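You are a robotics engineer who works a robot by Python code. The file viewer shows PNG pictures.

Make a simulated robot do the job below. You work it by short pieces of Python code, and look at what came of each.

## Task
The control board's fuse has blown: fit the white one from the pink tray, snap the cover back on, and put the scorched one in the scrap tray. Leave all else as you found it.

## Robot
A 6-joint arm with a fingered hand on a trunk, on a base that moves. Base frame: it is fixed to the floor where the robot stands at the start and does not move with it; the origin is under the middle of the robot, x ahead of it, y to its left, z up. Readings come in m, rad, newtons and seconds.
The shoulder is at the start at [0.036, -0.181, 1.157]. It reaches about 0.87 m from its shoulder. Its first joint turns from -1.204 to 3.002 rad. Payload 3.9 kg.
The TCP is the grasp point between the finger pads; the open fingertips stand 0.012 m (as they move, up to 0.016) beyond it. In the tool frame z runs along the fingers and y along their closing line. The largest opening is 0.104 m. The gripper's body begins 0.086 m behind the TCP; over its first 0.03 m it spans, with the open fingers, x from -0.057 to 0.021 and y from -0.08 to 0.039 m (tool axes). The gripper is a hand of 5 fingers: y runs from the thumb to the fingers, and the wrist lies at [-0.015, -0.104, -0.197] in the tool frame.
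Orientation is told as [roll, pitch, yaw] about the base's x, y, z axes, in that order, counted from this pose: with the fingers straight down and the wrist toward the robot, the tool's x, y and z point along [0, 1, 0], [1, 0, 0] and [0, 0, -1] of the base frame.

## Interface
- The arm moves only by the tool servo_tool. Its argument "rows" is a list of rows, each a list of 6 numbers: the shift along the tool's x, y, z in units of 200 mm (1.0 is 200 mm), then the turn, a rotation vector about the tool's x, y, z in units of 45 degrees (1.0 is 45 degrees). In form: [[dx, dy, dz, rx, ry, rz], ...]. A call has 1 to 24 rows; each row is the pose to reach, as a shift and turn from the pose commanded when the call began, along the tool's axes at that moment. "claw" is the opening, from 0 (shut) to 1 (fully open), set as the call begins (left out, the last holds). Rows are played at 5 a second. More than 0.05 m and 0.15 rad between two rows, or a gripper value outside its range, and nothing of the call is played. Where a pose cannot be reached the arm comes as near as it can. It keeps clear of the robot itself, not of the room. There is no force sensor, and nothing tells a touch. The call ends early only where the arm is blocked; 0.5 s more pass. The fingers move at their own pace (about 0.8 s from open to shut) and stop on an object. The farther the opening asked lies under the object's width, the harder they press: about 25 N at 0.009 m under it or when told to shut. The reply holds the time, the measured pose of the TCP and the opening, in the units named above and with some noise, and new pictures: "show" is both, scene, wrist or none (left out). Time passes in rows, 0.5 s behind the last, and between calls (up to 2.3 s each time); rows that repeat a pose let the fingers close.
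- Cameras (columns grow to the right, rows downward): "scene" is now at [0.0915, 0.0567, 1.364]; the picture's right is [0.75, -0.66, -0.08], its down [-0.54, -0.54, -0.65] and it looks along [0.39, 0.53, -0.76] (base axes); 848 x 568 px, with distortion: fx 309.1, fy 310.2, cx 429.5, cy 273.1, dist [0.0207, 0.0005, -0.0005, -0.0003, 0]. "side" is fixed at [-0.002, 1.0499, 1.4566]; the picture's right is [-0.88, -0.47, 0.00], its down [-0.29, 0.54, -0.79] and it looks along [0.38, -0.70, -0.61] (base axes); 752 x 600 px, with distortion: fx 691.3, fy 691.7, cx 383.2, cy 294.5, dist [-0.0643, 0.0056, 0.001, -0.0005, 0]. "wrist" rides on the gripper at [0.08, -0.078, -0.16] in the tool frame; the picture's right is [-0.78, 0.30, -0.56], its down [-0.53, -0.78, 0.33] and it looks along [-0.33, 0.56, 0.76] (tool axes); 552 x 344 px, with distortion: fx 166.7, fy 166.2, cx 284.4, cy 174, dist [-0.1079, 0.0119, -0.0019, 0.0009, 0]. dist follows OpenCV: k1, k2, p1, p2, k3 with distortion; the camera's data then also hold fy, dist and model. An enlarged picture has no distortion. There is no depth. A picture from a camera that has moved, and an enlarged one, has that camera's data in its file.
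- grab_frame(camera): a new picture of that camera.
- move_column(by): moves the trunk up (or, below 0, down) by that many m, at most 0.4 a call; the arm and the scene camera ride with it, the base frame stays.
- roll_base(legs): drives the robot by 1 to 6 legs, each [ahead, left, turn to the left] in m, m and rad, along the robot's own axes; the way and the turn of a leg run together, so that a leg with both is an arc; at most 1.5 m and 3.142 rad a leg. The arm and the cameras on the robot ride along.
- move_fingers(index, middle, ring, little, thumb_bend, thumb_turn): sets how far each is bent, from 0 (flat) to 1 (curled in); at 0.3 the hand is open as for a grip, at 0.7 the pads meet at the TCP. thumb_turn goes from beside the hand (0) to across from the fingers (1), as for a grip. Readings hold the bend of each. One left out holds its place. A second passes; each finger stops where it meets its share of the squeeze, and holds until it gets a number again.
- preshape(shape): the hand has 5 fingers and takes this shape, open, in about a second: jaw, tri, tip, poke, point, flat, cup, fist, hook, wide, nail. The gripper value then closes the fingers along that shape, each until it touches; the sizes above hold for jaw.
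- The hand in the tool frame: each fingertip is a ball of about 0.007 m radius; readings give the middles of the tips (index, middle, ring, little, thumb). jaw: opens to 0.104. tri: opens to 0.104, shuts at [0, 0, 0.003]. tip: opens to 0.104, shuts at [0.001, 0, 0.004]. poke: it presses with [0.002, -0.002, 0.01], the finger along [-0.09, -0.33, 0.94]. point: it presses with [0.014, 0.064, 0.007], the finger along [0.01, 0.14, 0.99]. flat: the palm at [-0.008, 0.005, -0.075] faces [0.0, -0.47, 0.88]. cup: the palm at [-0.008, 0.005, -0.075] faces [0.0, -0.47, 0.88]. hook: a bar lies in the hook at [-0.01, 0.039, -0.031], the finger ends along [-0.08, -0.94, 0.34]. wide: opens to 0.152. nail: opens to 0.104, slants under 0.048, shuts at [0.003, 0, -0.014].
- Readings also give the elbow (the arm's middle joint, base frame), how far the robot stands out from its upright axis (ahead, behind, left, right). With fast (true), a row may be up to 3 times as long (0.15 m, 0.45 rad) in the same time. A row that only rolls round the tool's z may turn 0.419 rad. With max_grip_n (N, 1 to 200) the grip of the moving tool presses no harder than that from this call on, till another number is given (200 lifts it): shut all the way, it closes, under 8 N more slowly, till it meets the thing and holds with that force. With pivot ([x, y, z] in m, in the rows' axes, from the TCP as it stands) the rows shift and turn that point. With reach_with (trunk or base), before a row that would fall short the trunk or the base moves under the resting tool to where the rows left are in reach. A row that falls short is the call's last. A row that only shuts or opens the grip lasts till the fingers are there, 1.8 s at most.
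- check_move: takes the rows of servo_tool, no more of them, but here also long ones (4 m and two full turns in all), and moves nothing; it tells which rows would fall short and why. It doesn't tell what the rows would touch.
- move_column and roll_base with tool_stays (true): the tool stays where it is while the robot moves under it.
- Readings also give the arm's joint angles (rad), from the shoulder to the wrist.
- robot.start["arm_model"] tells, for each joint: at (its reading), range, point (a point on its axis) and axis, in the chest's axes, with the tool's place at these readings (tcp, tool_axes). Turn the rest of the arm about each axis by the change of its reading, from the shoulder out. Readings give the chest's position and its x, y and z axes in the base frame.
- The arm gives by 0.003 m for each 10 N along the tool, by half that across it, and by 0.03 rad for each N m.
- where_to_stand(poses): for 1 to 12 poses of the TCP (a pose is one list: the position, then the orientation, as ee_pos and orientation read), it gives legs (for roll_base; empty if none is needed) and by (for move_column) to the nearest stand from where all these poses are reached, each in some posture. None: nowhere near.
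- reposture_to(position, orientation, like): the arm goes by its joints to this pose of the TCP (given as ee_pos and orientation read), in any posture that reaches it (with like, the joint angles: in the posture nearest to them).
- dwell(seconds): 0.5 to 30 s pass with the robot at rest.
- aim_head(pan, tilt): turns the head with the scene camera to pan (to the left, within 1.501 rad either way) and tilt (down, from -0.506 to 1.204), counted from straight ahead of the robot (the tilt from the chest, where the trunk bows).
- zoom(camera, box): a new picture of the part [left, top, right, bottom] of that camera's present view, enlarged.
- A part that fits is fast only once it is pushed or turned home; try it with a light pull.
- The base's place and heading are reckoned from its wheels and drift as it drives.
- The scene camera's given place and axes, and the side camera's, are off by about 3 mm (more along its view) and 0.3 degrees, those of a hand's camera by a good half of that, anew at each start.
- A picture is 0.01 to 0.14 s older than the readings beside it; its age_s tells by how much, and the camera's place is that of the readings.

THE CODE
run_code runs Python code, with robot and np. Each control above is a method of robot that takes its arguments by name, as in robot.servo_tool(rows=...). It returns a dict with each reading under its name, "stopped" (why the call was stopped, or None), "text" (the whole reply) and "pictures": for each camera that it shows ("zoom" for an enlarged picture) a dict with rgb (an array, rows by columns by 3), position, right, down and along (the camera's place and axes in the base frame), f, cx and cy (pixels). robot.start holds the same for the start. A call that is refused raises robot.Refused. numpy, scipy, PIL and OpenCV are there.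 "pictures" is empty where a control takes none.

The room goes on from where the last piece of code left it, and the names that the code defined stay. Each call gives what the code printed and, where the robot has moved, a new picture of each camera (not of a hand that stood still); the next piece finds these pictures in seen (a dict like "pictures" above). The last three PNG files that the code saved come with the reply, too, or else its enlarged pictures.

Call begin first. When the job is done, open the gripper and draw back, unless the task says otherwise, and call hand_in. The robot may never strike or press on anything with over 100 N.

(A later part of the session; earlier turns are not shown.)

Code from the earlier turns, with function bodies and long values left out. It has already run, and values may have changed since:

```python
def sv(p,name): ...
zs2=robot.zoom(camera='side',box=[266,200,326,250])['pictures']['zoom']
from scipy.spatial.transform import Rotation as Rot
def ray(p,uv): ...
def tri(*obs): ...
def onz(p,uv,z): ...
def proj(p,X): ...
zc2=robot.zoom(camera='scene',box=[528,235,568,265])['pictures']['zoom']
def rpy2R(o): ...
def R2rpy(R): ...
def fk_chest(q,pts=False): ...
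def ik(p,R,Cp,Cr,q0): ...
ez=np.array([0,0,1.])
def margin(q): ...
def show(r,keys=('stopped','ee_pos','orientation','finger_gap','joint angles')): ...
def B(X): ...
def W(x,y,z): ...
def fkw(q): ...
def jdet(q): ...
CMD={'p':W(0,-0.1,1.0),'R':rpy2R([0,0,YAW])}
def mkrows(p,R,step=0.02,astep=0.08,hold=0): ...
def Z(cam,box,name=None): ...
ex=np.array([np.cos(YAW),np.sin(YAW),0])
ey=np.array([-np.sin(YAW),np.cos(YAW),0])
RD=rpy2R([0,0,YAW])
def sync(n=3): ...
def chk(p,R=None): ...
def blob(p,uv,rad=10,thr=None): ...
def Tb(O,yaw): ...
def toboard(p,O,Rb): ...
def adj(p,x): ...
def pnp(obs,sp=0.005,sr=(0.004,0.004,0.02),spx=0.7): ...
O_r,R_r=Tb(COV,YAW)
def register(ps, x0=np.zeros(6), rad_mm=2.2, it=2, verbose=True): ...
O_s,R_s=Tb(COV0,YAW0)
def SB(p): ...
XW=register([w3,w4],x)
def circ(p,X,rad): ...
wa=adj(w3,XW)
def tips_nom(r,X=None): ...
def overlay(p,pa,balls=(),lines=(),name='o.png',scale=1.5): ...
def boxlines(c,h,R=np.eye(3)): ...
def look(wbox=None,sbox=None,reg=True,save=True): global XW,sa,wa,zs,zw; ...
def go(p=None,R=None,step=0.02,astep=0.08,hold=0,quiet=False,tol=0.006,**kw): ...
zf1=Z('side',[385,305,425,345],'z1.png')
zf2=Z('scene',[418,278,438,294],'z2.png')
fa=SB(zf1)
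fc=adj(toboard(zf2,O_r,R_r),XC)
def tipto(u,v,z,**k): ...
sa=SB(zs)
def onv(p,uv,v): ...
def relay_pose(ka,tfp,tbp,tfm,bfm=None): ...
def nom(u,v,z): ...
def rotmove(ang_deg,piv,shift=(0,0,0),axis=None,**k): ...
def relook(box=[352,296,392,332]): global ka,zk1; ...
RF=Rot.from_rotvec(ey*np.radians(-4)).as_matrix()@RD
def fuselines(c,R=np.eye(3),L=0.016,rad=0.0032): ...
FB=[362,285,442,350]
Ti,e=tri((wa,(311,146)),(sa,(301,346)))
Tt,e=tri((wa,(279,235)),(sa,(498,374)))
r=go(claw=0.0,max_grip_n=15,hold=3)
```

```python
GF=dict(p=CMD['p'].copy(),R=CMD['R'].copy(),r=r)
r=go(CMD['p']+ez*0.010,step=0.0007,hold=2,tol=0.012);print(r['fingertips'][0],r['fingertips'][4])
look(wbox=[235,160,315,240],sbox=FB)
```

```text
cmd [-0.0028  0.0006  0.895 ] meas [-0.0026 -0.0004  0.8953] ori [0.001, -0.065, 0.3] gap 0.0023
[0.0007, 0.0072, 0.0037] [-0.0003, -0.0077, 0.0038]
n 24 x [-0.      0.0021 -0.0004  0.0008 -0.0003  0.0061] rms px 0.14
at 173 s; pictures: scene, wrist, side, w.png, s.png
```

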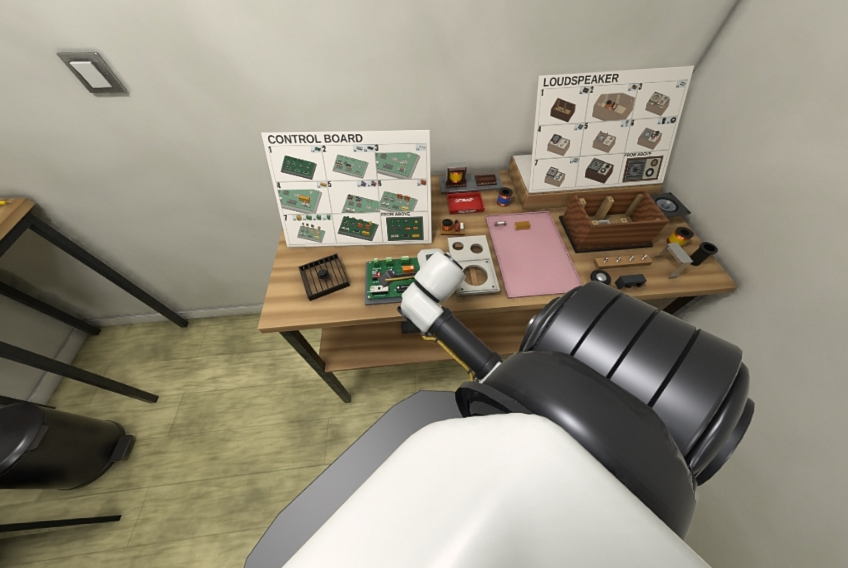

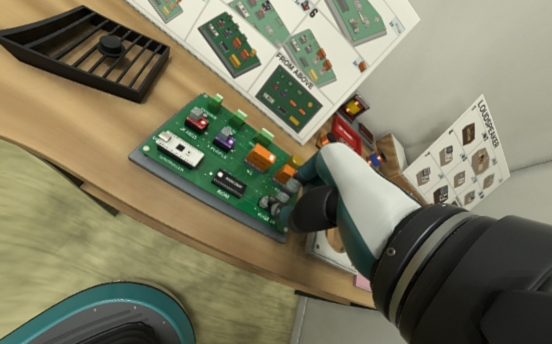

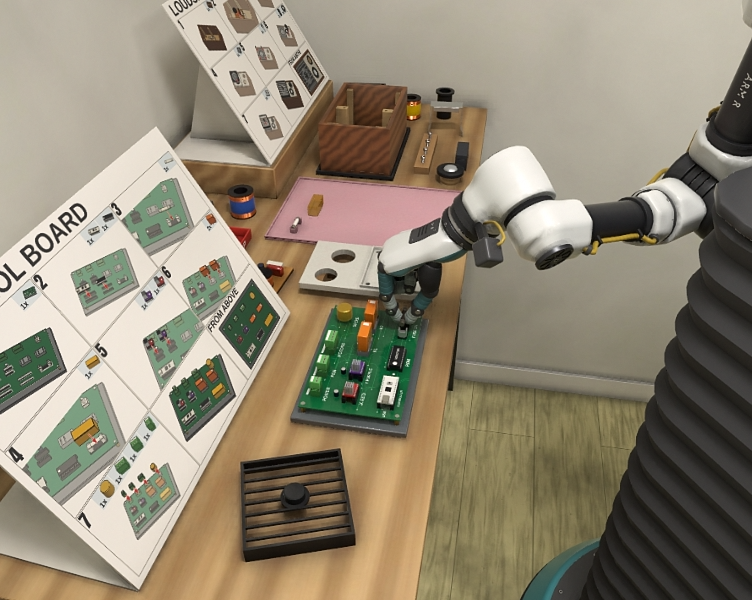

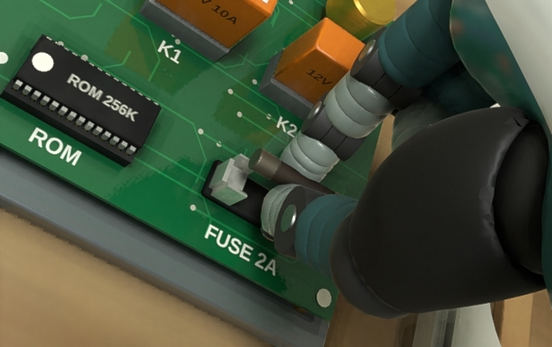

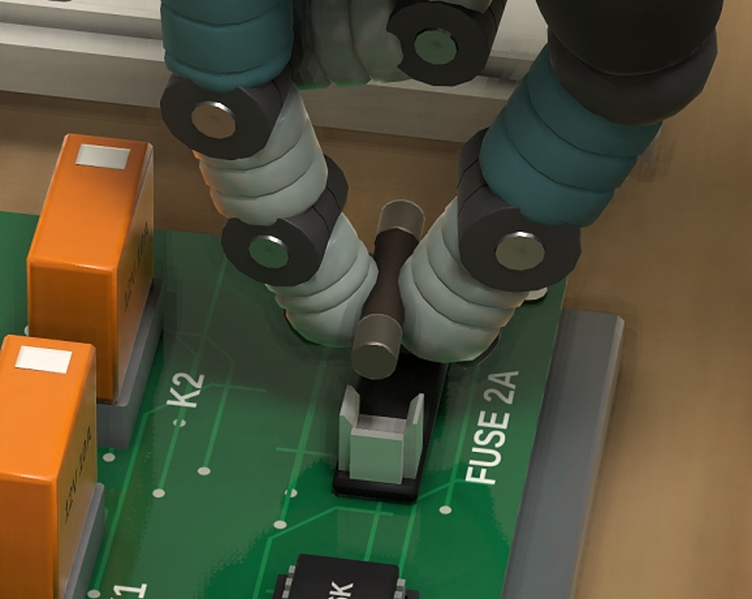

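```python
r=go(W(-0.004,0.0,0.937),step=0.007)
r=go(W(0.12,-0.08,0.937),RD,step=0.015)
r=go(W(0.19,-0.19,0.92),step=0.015)
r=go(W(0.155,-0.245,0.888),step=0.01,hold=1)
r=go(W(0.153,-0.245,0.872),step=0.003,hold=2);print(r['fingertips'][0],r['fingertips'][4],r['joint angles'])
zp1=Z('side',[275,185,365,257],'s.png');zp2=Z('wrist',[235,150,325,240],'w.png')
```

```text
cmd [-0.004 -0.     0.937] meas [-0.0044 -0.0008  0.9375] ori [0.001, -0.065, 0.3] gap 0.0023
cmd [ 0.12  -0.08   0.937] meas [ 0.1201 -0.0817  0.9356] ori [0.003, 0.002, 0.299] gap 0.0023
cmd [ 0.19 -0.19  0.92] meas [ 0.1894 -0.1903  0.9194] ori [0.005, 0.002, 0.301] gap 0.0023
cmd [ 0.155 -0.245  0.888] meas [ 0.1544 -0.2462  0.8869] ori [0.005, 0.002, 0.301] gap 0.0023
cmd [ 0.153 -0.245  0.872] meas [ 0.1534 -0.2471  0.8728] ori [0.005, 0.002, 0.299] gap 0.0023
[0.0007, 0.0072, 0.0037] [-0.0003, -0.0077, 0.0038] [-0.368, 1.059, 0.0, 1.454, 0.564, -0.644, 0.892]
at 184 s; pictures: scene, wrist, side, s.png, w.png
```

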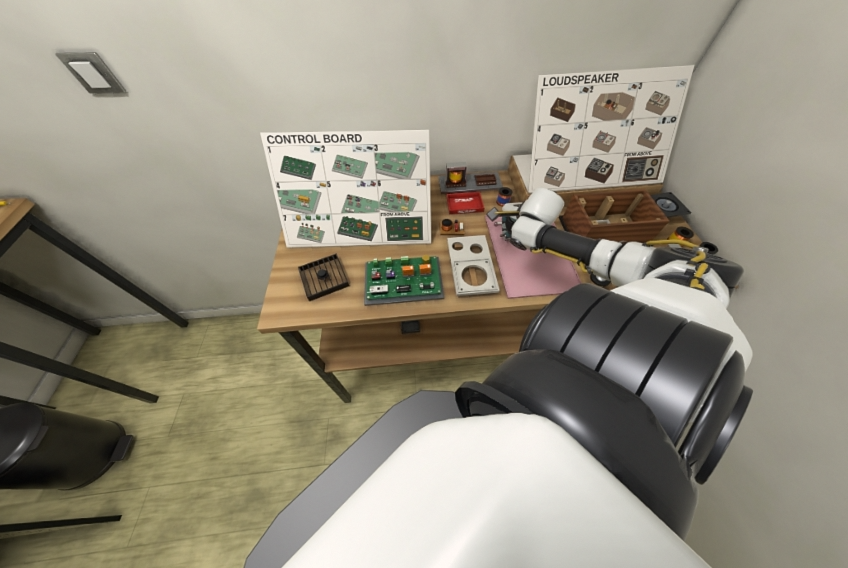

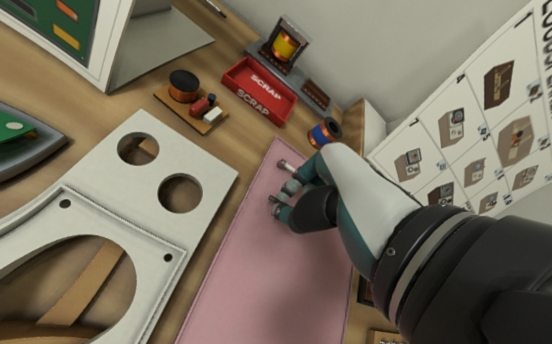

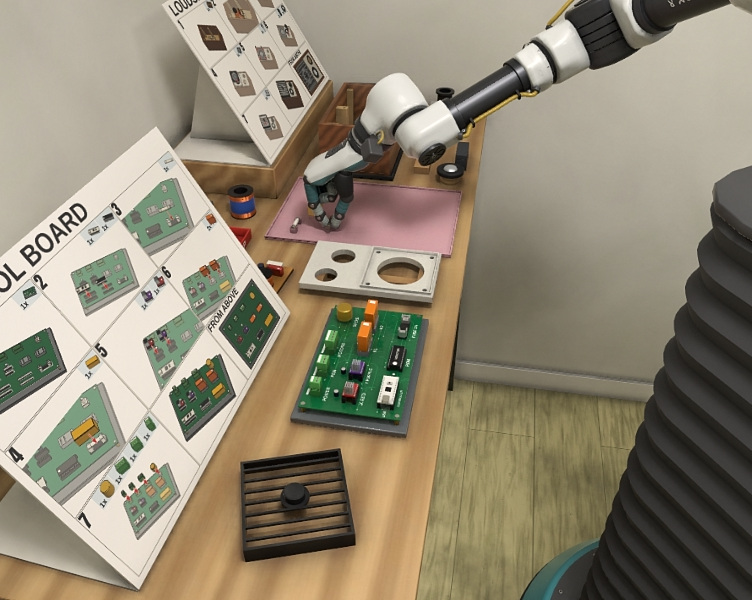

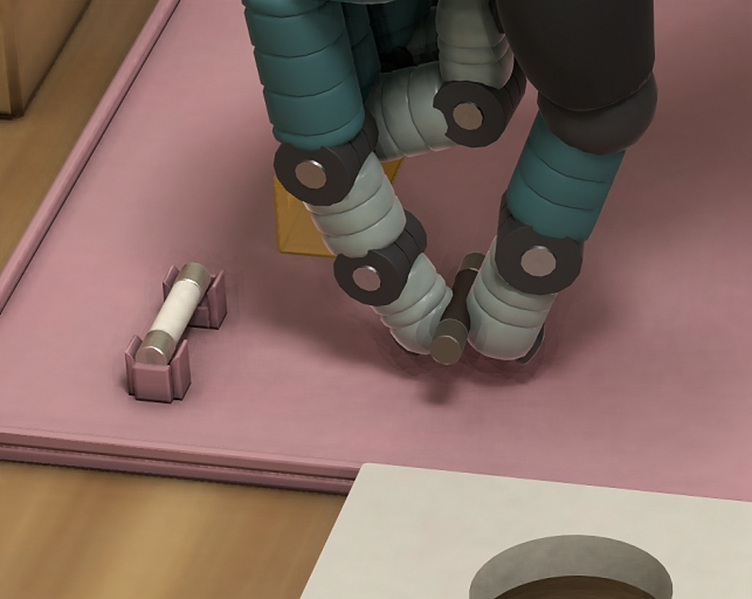

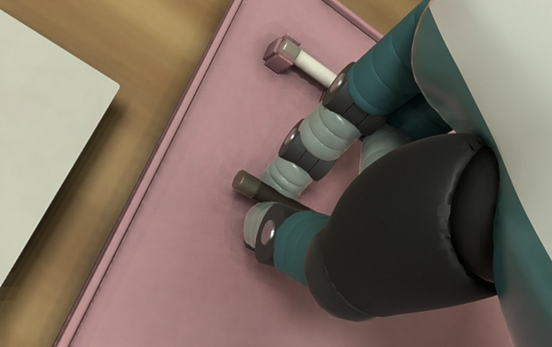

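```python
r=go(W(0.153,-0.245,0.8648),step=0.001,hold=2)
r=go(claw=0.0,max_grip_n=3,hold=3)
r=go(claw=0.08,hold=10);print(r['fingertips'][0],r['fingertips'][4])
zp1=Z('side',[300,195,360,243],'s0.png')
r=go(W(0.153,-0.245,0.892),step=0.002,hold=3)
zp1=Z('side',[275,185,365,257],'s.png');zp2=Z('wrist',[235,150,325,240],'w.png')
```

```text
cmd [ 0.153  -0.245   0.8648] meas [ 0.1525 -0.2459  0.865 ] ori [0.005, -0.001, 0.3] gap 0.0023
cmd [ 0.153  -0.245   0.8648] meas [ 0.1536 -0.2449  0.8671] ori [0.005, -0.001, 0.3] gap 0.0014
cmd [ 0.153  -0.245   0.8648] meas [ 0.154  -0.2449  0.8673] ori [0.005, -0.001, 0.3] gap 0.0088
[0.0008, 0.01, 0.0032] [-0.0002, -0.0129, 0.0025]
cmd [ 0.153 -0.245  0.892] meas [ 0.1554 -0.2463  0.8914] ori [0.003, 0.001, 0.3] gap 0.006
at 194 s; pictures: scene, wrist, side, s0.png, s.png, w.png
```

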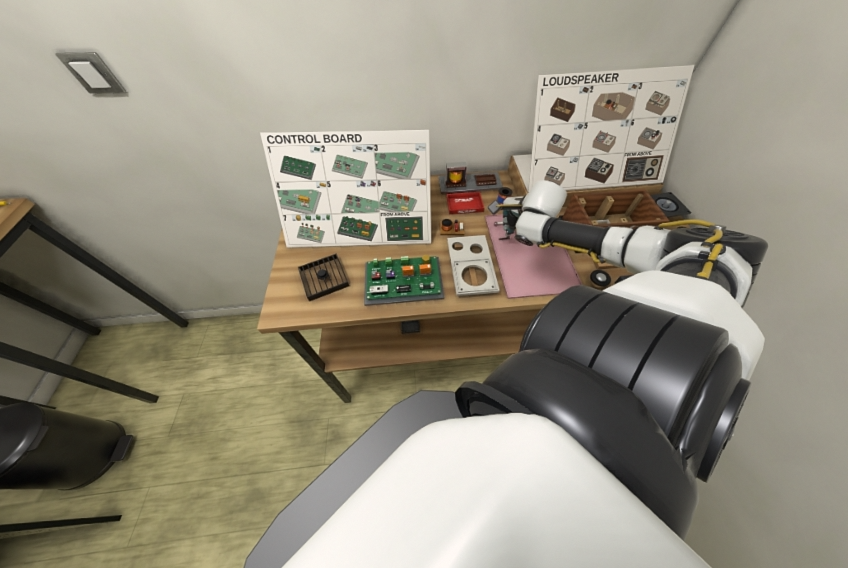

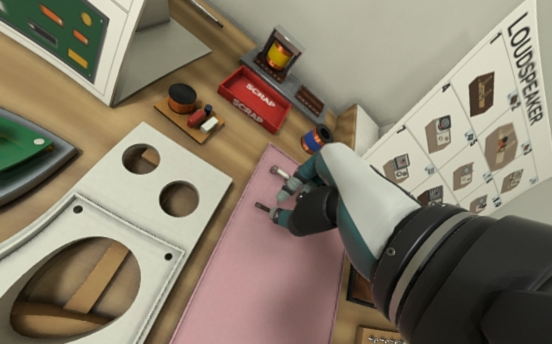

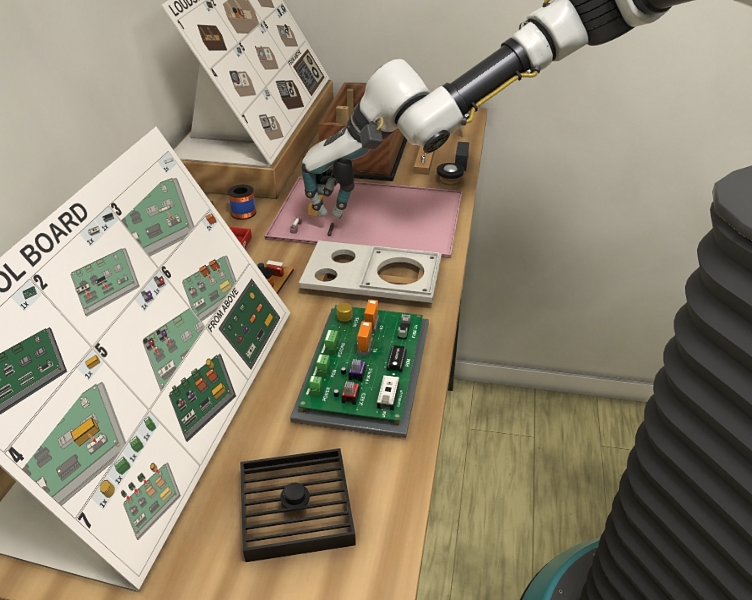

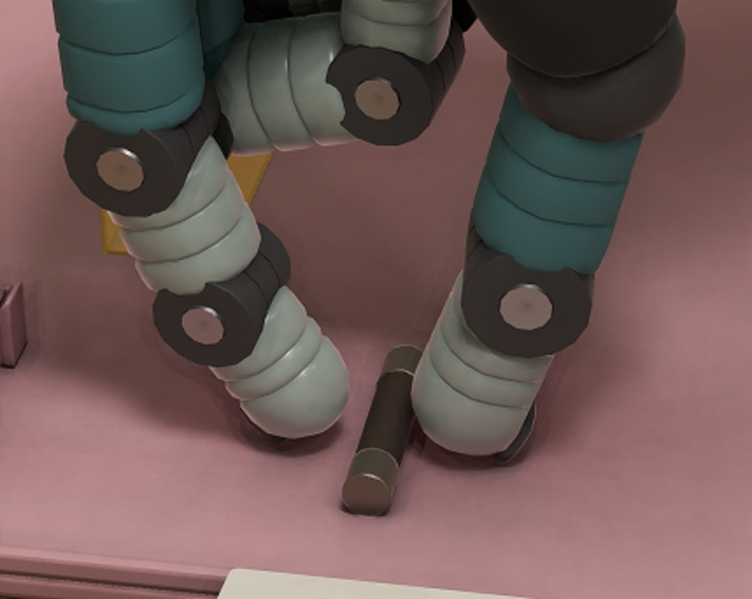

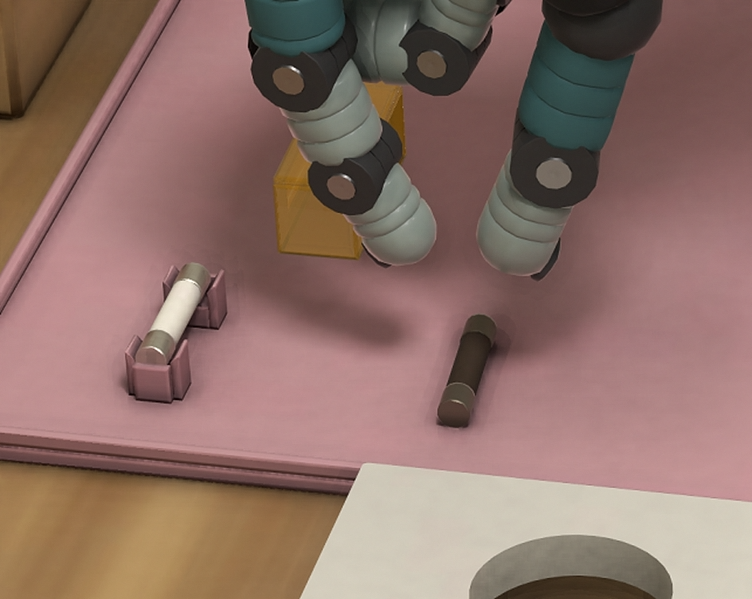

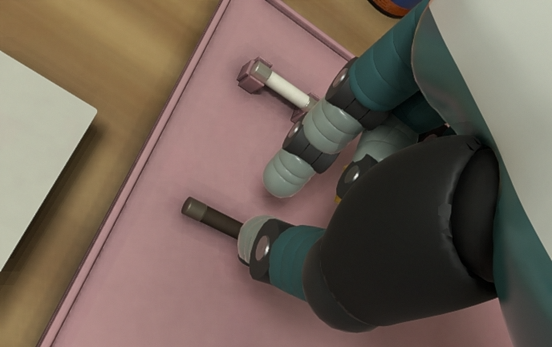

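```python
s2=SB(zs2);c2=toboard(zc2,O_s,R_s)
pa=onz(s2,(341,337),-0.009);pb=onz(s2,(402,214),-0.009);print(pa,pb,np.linalg.norm(pa-pb),(pa+pb)/2)
SPB=(pa+pb)/2
wn=toboard(zp2,O_r,R_r)
print('wrist',onz(wn,(254,67),-0.009),'tri',tri((SB(zp1),(152,356)),(wn,(254,67))))
overlay(zs2,s2,[],fuselines(SPB),'o1.png',1.0)
r=go(W(SPB[0]-0.0025,SPB[1]+0.0005,0.892),RF,step=0.008,astep=0.02,claw=0.125,hold=1)
r=go(W(SPB[0]-0.0025,SPB[1]+0.0005,0.882),step=0.003,hold=3);print(r['fingertips'][0],r['fingertips'][4],r['joint angles'])
TB=[265,185,335,245]
zs=Z('side',TB,'s.png');zw=Z('wrist',[235,160,315,240],'w.png');sa=SB(zs);wa=adj(toboard(zw,O_r,R_r),XW)
```

```text
[ 0.216  -0.2281 -0.009 ] [ 0.2165 -0.2603 -0.009 ] 0.0322457255134116 [ 0.2162 -0.2442 -0.009 ]
wrist [ 0.214  -0.2293 -0.009 ] tri (array([ 0.216 , -0.23  , -0.0103]), array([0.0009, 0.0009]))
cmd [ 0.2137 -0.2437  0.892 ] meas [ 0.215  -0.2462  0.8908] ori [-0.001, -0.064, 0.302] gap 0.0102
cmd [ 0.2137 -0.2437  0.882 ] meas [ 0.2137 -0.2453  0.8829] ori [-0.001, -0.064, 0.302] gap 0.0102
[0.0013, 0.0135, 0.0041] [-0.0002, -0.0135, 0.0037] [-0.044, 0.93, 0.0, 1.223, 0.59, -0.681, 0.581]
at 198 s; pictures: scene, wrist, side, o1.png, s.png, w.png
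```

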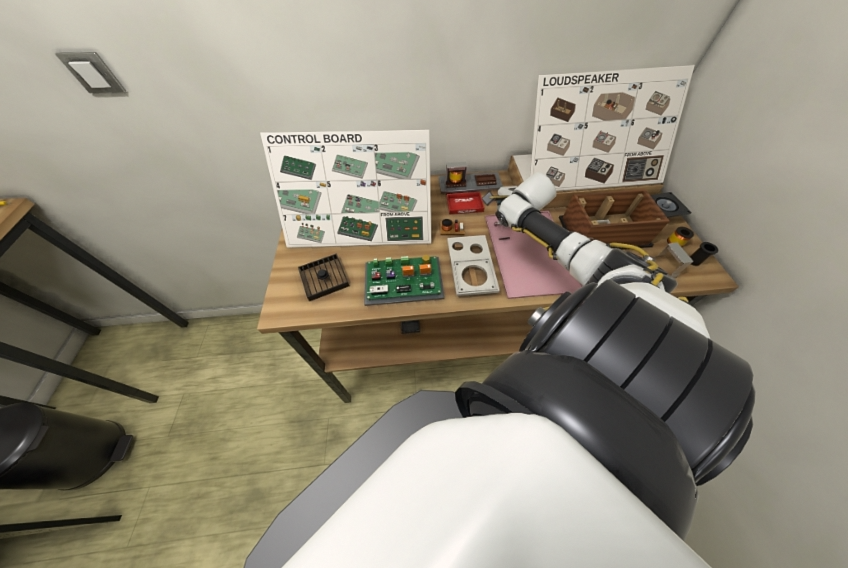

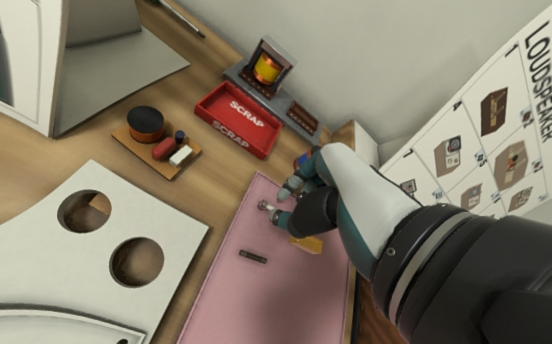

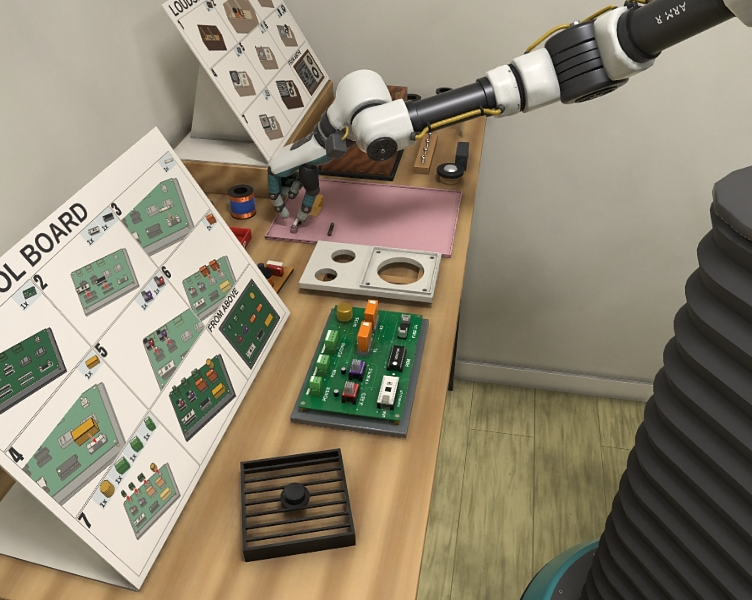

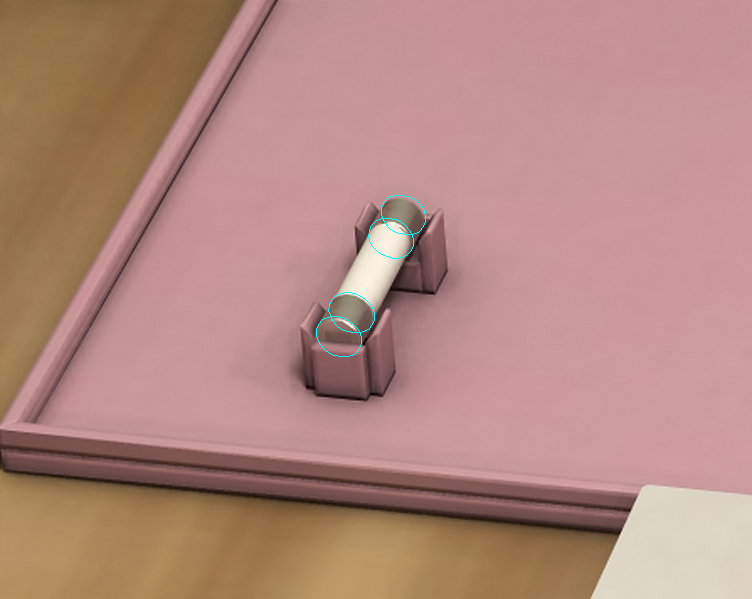

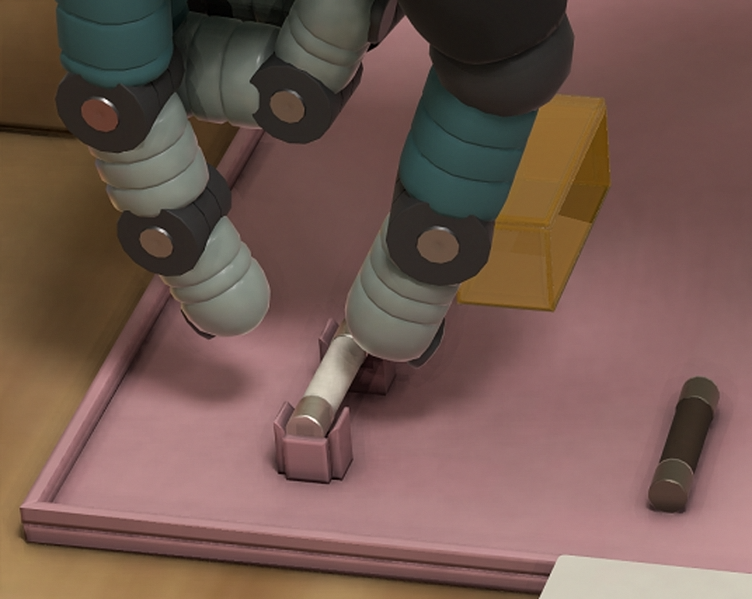

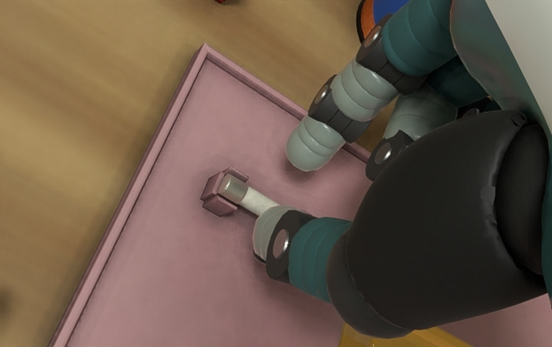

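```python
Ti,e=tri((wa,(310,147)),(sa,(228,294)));print('index',Ti,e)
Tt,e=tri((wa,(279,234)),(sa,(394,314)));print('thumb',Tt,e)
Cc,e=tri((wa,(233,189)),(sa,(312,419)));print('cap centre',Cc,e)
print('tray corner',*tri((wa,(205,44)),(sa,(21,508))))
F=Cc-np.array([0,0.0129,0]);print(F,(Ti+Tt)/2-F)
zw2=Z('wrist',[252,195,288,220]);overlay(zw2,adj(toboard(zw2,O_r,R_r),XW),[],fuselines(F),'o1.png',1.5)
zs2b=Z('side',[280,205,316,237]);overlay(zs2b,SB(zs2b),[],fuselines(F),'o2.png',1.0)
```

```text
index [ 0.2311 -0.2397  0.0082] [0. 0.]
thumb [ 0.2033 -0.2394  0.0076] [0.0001 0.0001]
cap centre [ 0.215  -0.2282 -0.0067] [0.0001 0.0001]
tray corner [ 0.2568 -0.2041 -0.0135] [0.0002 0.0002]
[ 0.215  -0.2411 -0.0067] [0.0022 0.0016 0.0146]
at 198 s; pictures: o1.png, o2.png
```

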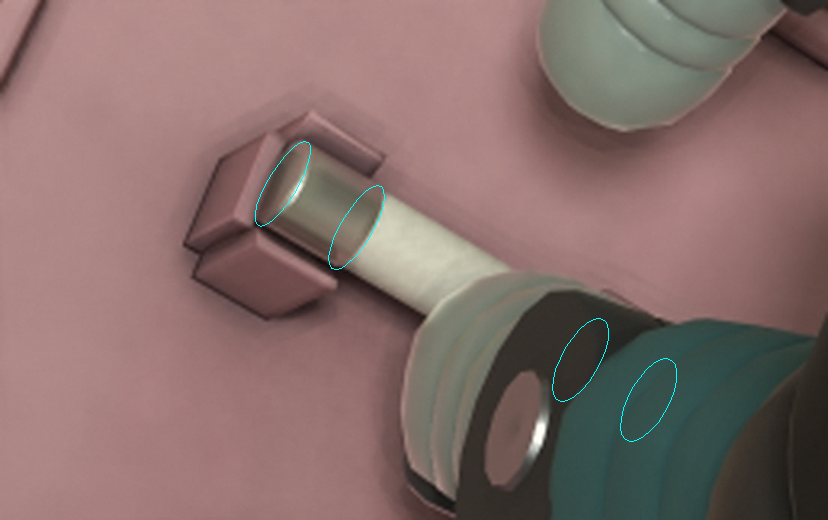

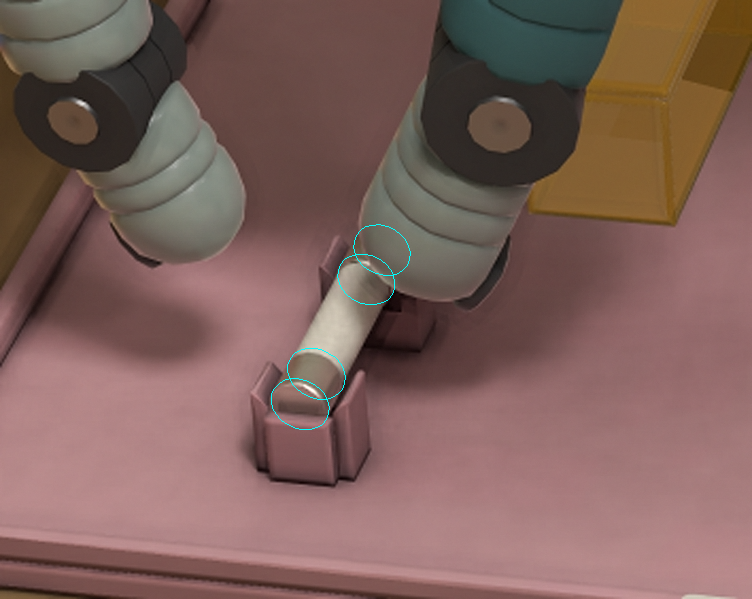

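```python
r=go(CMD['p']-ex*0.0024-ey*0.0014,step=0.001,hold=1)
r=go(CMD['p']-ez*0.0143,step=0.0015,hold=3);print(r['fingertips'][0],r['fingertips'][4])
zs=Z('side',[272,200,322,242],'s.png');zw=Z('wrist',[235,160,315,240],'w.png');sa=SB(zs);wa=adj(toboard(zw,O_r,R_r),XW)
```

```text
cmd [ 0.2113 -0.2451  0.882 ] meas [ 0.2129 -0.2464  0.8803] ori [-0.001, -0.064, 0.302] gap 0.0102
cmd [ 0.2113 -0.2451  0.8677] meas [ 0.2112 -0.2453  0.8675] ori [-0.001, -0.064, 0.302] gap 0.0106
[0.0013, 0.0135, 0.0041] [-0.0002, -0.0135, 0.0037]
at 201 s; pictures: scene, wrist, side, s.png, w.png
```

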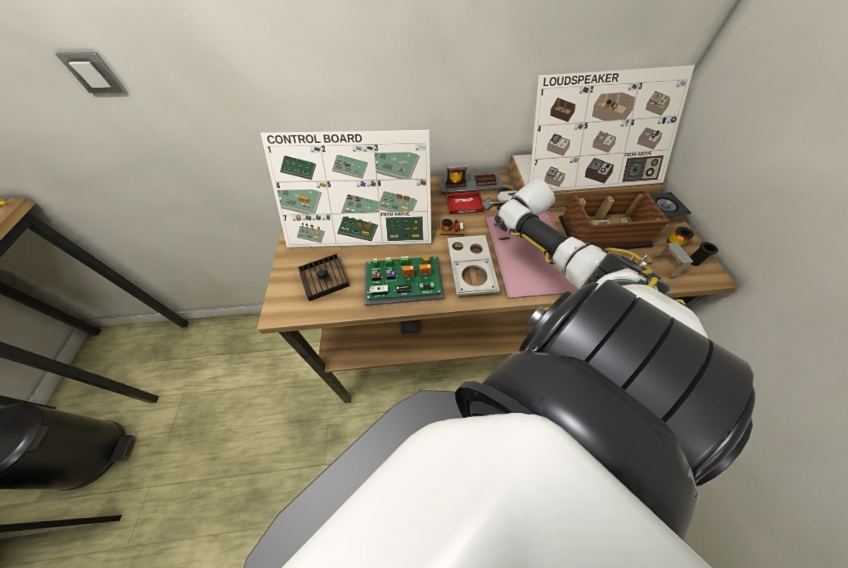

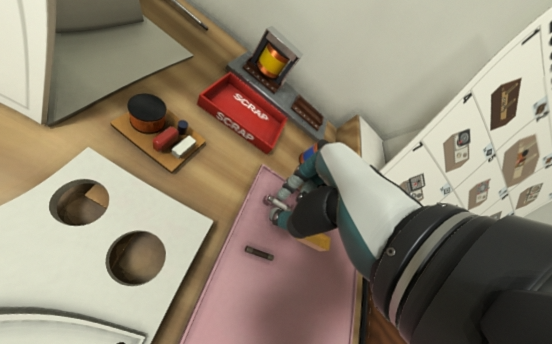

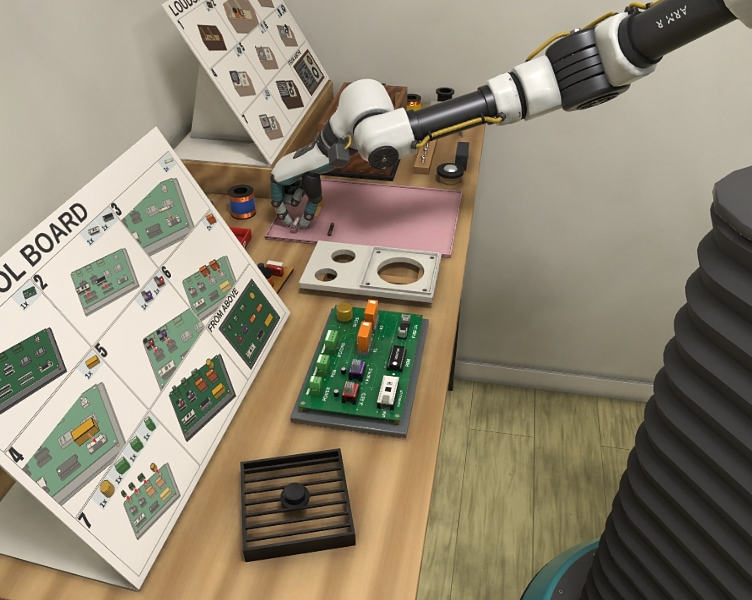

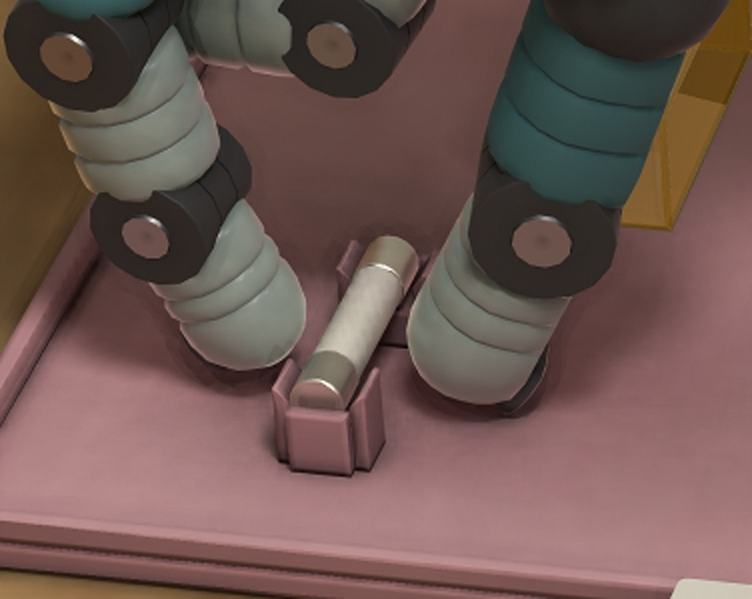

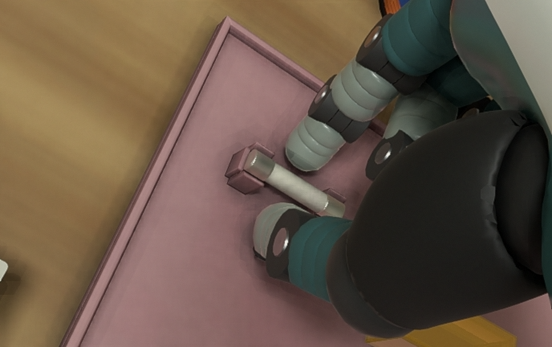

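```python
Ti,e=tri((wa,(310,147)),(sa,(246,311)));Tt,e=tri((wa,(279,234)),(sa,(474,338)));Cc,e=tri((wa,(259,164)),(sa,(324,386)))
F=Cc-np.array([0,0.0129,0]);print(Ti-F,Tt-F,e)
r=go(claw=0.0,max_grip_n=5,hold=7);print(r['fingertips'][0],r['fingertips'][4])
r=go(claw=0.0,max_grip_n=15,hold=3);print(r['fingertips'][0],r['fingertips'][4])
zs=Z('side',[272,200,322,242],'s0.png')
r=go(CMD['p']+ez*0.012,step=0.001,hold=2);print(r['fingertips'][0],r['fingertips'][4])
zs=Z('side',[272,195,322,237],'s.png');zw=Z('wrist',[235,160,315,240],'w.png')
```

```text
[0.0127 0.0005 0.0011] [-0.0145  0.0006  0.0003] [0.0002 0.0002]
cmd [ 0.2113 -0.2451  0.8677] meas [ 0.2113 -0.2456  0.8675] ori [-0.001, -0.064, 0.302] gap 0.0001
[0.0003, 0.0082, 0.005] [-0.0004, -0.0094, 0.0028]
cmd [ 0.2113 -0.2451  0.8677] meas [ 0.2113 -0.2456  0.8676] ori [-0.002, -0.066, 0.299] gap 0.0001
[0.0025, 0.0071, 0.0042] [-0.0007, -0.0074, 0.0034]
cmd [ 0.2113 -0.2451  0.8797] meas [ 0.2119 -0.2468  0.8801] ori [0.001, -0.065, 0.303] gap 0.0001
[0.0027, 0.0067, 0.0045] [0.0012, -0.0078, 0.0028]
at 207 s; pictures: scene, wrist, side, s0.png, s.png, w.png
```

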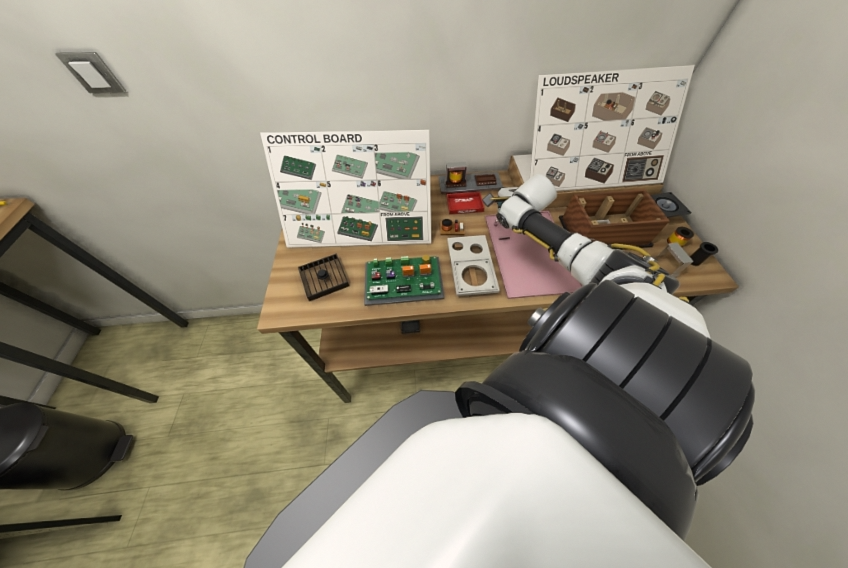

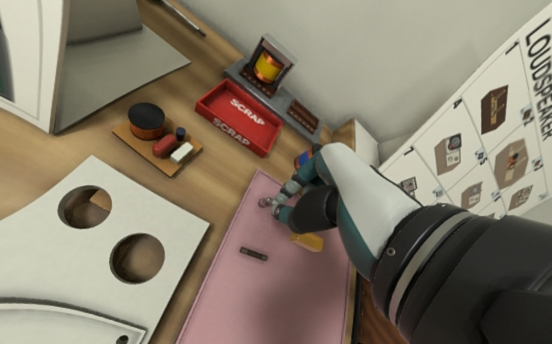

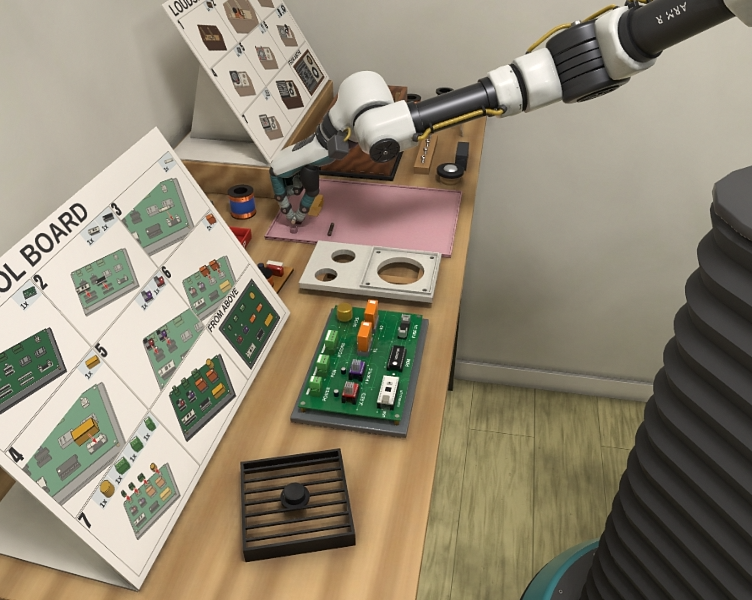

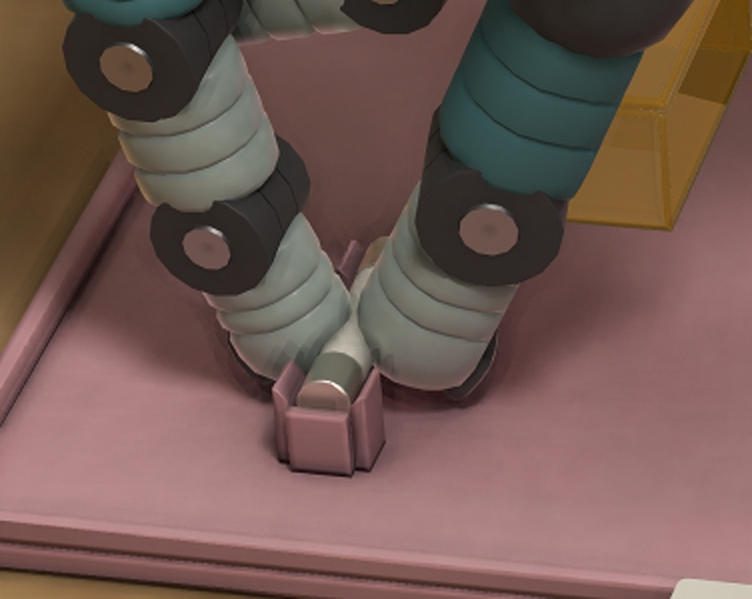

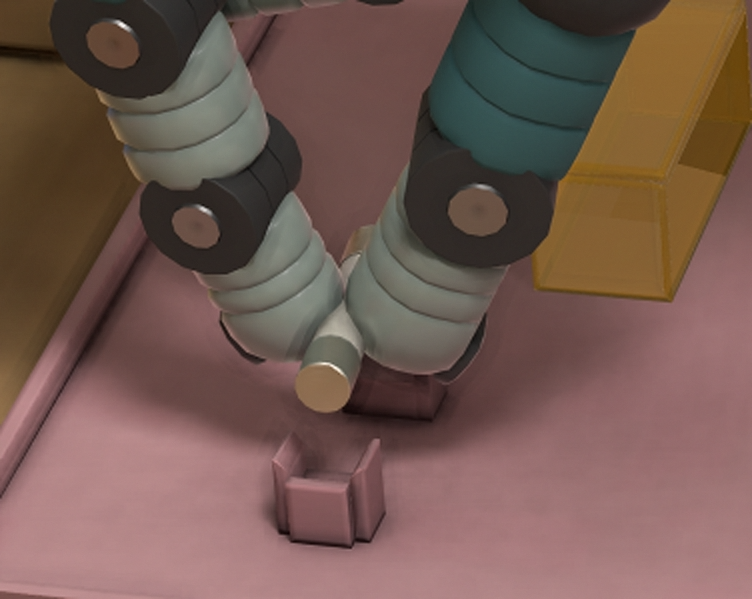

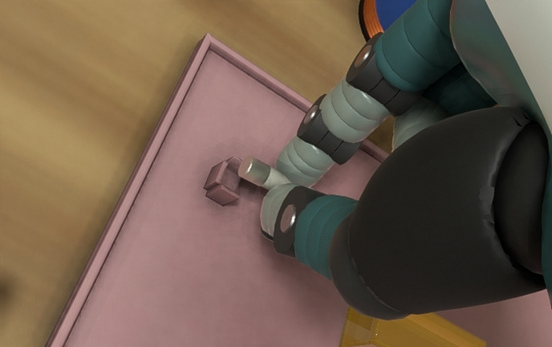

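```python
r=go(W(0.21,-0.24,0.91),step=0.008)
r=go(W(0.19,-0.17,0.93),step=0.015)
r=go(W(0.11,-0.07,0.94),step=0.015)
r=go(W(-0.003,0.0,0.94),step=0.015)
r=go(W(-0.003,0.0,0.900),step=0.005,hold=3);print(r['fingertips'][0],r['fingertips'][4])
FB2=[380,300,428,345]
look(wbox=[252,180,302,220],sbox=FB2)
```

```text
cmd [ 0.21 -0.24  0.91] meas [ 0.211  -0.2401  0.909 ] ori [0.001, -0.065, 0.303] gap 0.0001
cmd [ 0.19 -0.17  0.93] meas [ 0.19   -0.1714  0.9291] ori [0.001, -0.066, 0.303] gap 0.0001
cmd [ 0.11 -0.07  0.94] meas [ 0.1096 -0.071   0.9406] ori [0.001, -0.066, 0.303] gap 0.0001
cmd [-0.003  0.     0.94 ] meas [-0.0016 -0.001   0.9413] ori [0.001, -0.066, 0.303] gap 0.0001
cmd [-0.003  0.     0.9  ] meas [-0.003  -0.0009  0.901 ] ori [0.001, -0.065, 0.303] gap 0.0001
[0.0027, 0.0067, 0.0045] [0.0012, -0.0078, 0.0028]
n 23 x [ 0.0001 -0.     -0.     -0.0005 -0.0009  0.006 ] rms px 0.15
at 217 s; pictures: scene, wrist, side, w.png, s.png
```

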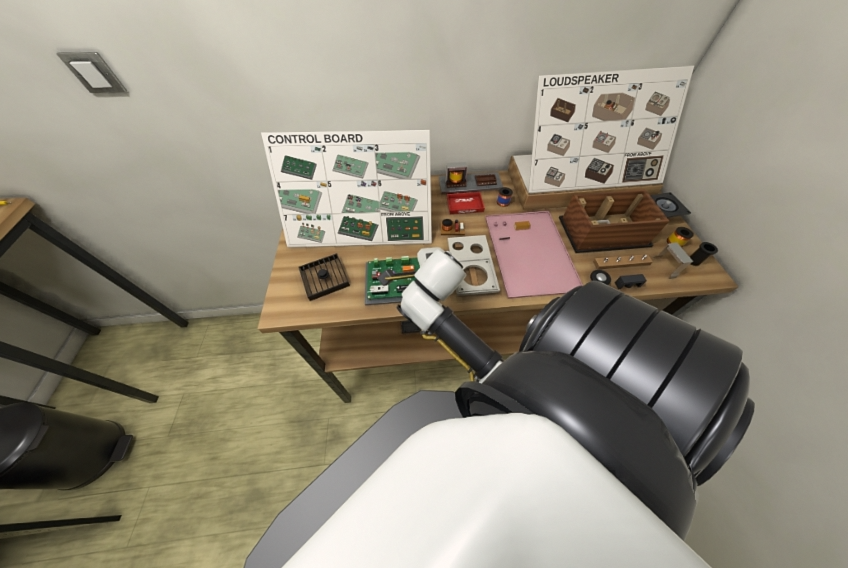

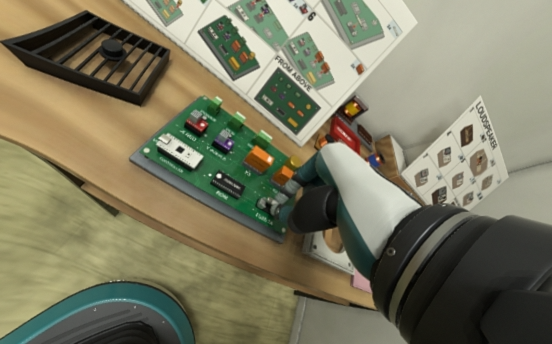

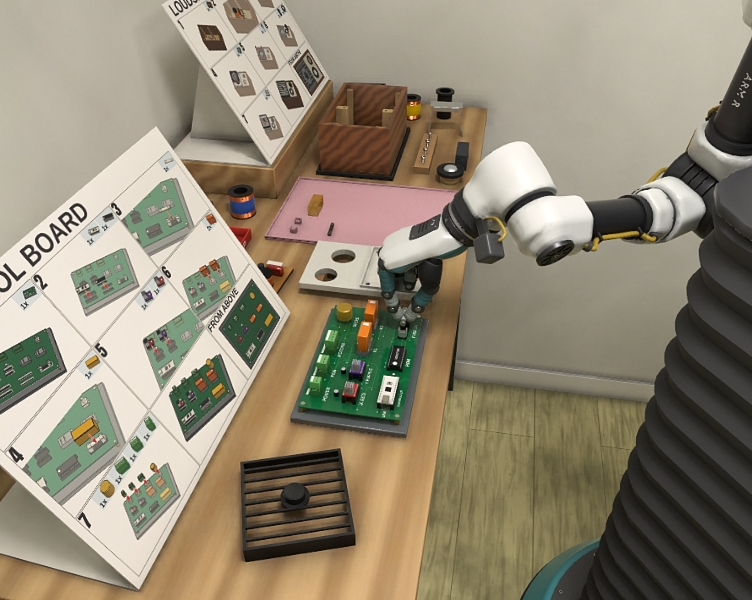

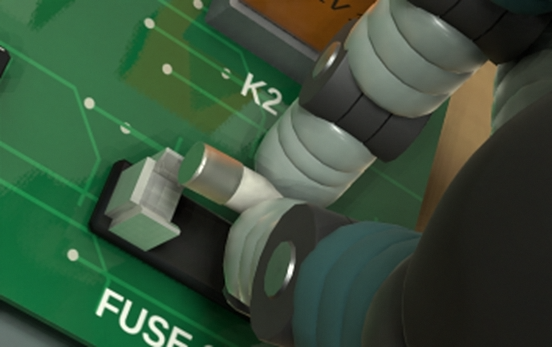

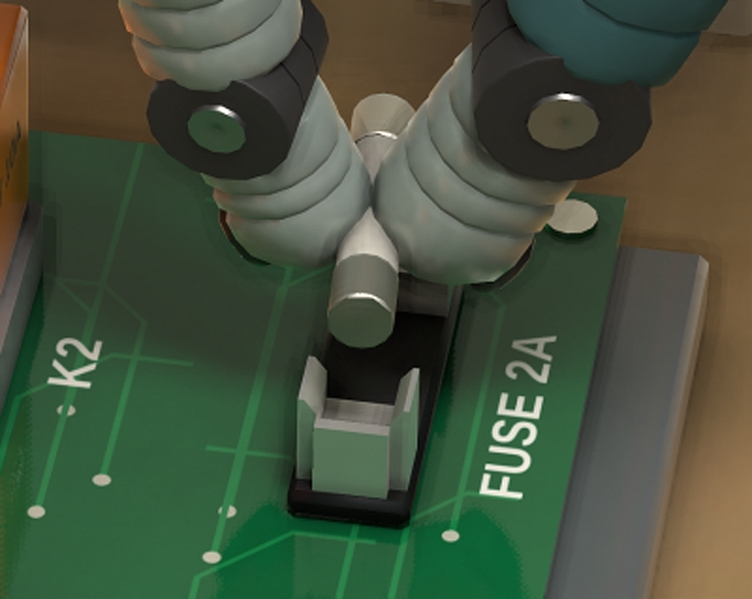

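```python
def fit_fuse(near_s,near_w,far_s,L=0.0318):
    A,e=tri((sa,near_s),(wa,near_w));o,d=ray(sa,far_s)
    t0=(A-o)@d;h2=L**2-(np.linalg.norm(A-o)**2-t0**2);Bf=o+d*(t0+np.sqrt(h2))
    ax=(A-Bf)/L;c=(A+Bf)/2
    print('near',A,e,'far',Bf,'centre',c,'yaw',np.degrees(np.arctan2(-ax[0],ax[1])),'pitch(+v end up)',np.degrees(np.arcsin(ax[2])))
    Rf=Rot.align_vectors([ax],[[0,1,0]])[0].as_matrix()
    overlay(zs,sa,[],fuselines(c,Rf,L/2),'o1.png',1.0);overlay(zw,wa,[],fuselines(c,Rf,L/2),'o2.png',1.5)
    return c,ax
c,ax=fit_fuse((361,320),(194,164),(384,118))
```

```text
near [-0.0006  0.0158  0.0228] [0.0001 0.0001] far [ 0.002  -0.0159  0.0219] centre [ 0.0007 -0.0001  0.0224] yaw 4.64046975363605 pitch(+v end up) 1.7180216717361716
at 217 s; pictures: o1.png, o2.png
```

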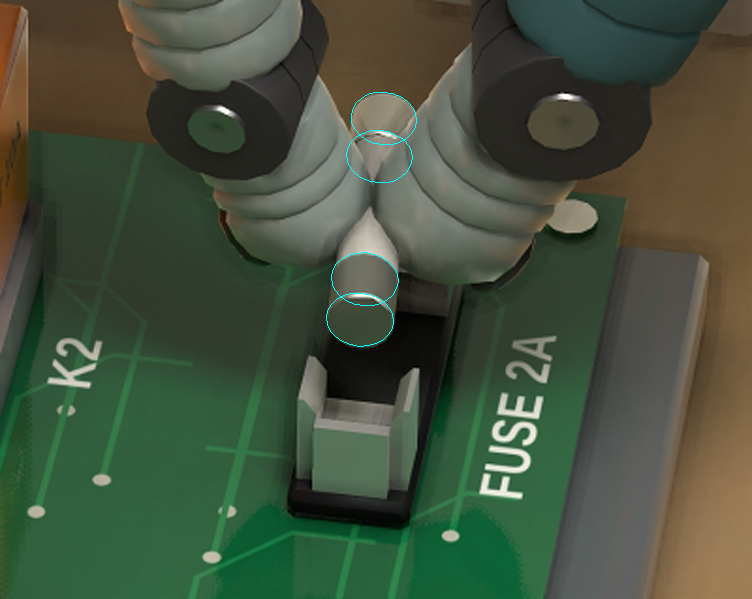

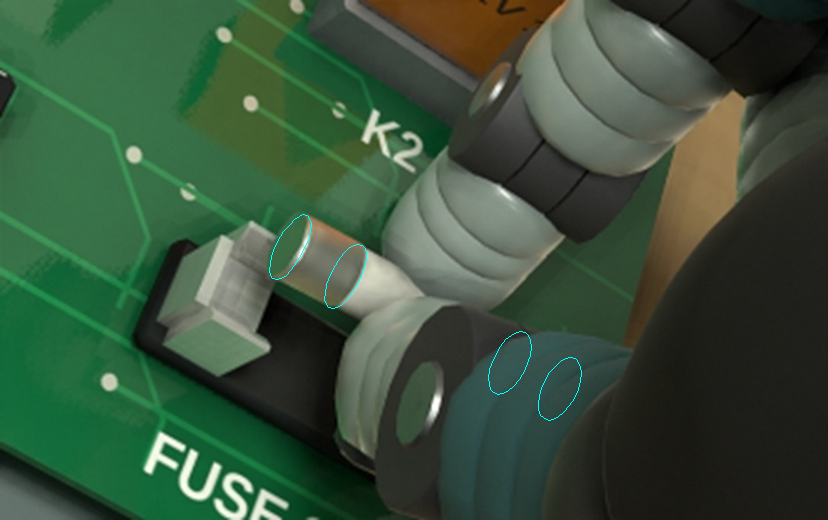

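```python
r=rotmove(-4.6,c,(-0.0007,0,0),axis=ez,step=0.001,astep=0.02,hold=0)
r=rotmove(-1.0,c,(0,0,-0.0052),axis=ex,step=0.001,astep=0.02,hold=3);print(r['fingertips'][0],r['fingertips'][4],r['joint angles'])
look(wbox=[252,180,302,220],sbox=FB2)
```

```text
cmd [-0.0037  0.0001  0.9   ] meas [-0.0041  0.001   0.901 ] ori [0.005, -0.063, 0.225] gap 0.0001
cmd [-0.0037  0.0002  0.8948] meas [-0.0039 -0.0004  0.8958] ori [-0.009, -0.063, 0.222] gap 0.0001
[0.0027, 0.0067, 0.0045] [0.0012, -0.0078, 0.0028] [-0.199, 0.169, 0.0, 2.009, -0.342, -1.307, 0.805]
n 23 x [ 0.0004  0.0003 -0.0018 -0.0008  0.0001  0.004 ] rms px 0.21
at 221 s; pictures: scene, wrist, side, w.png, s.png
```

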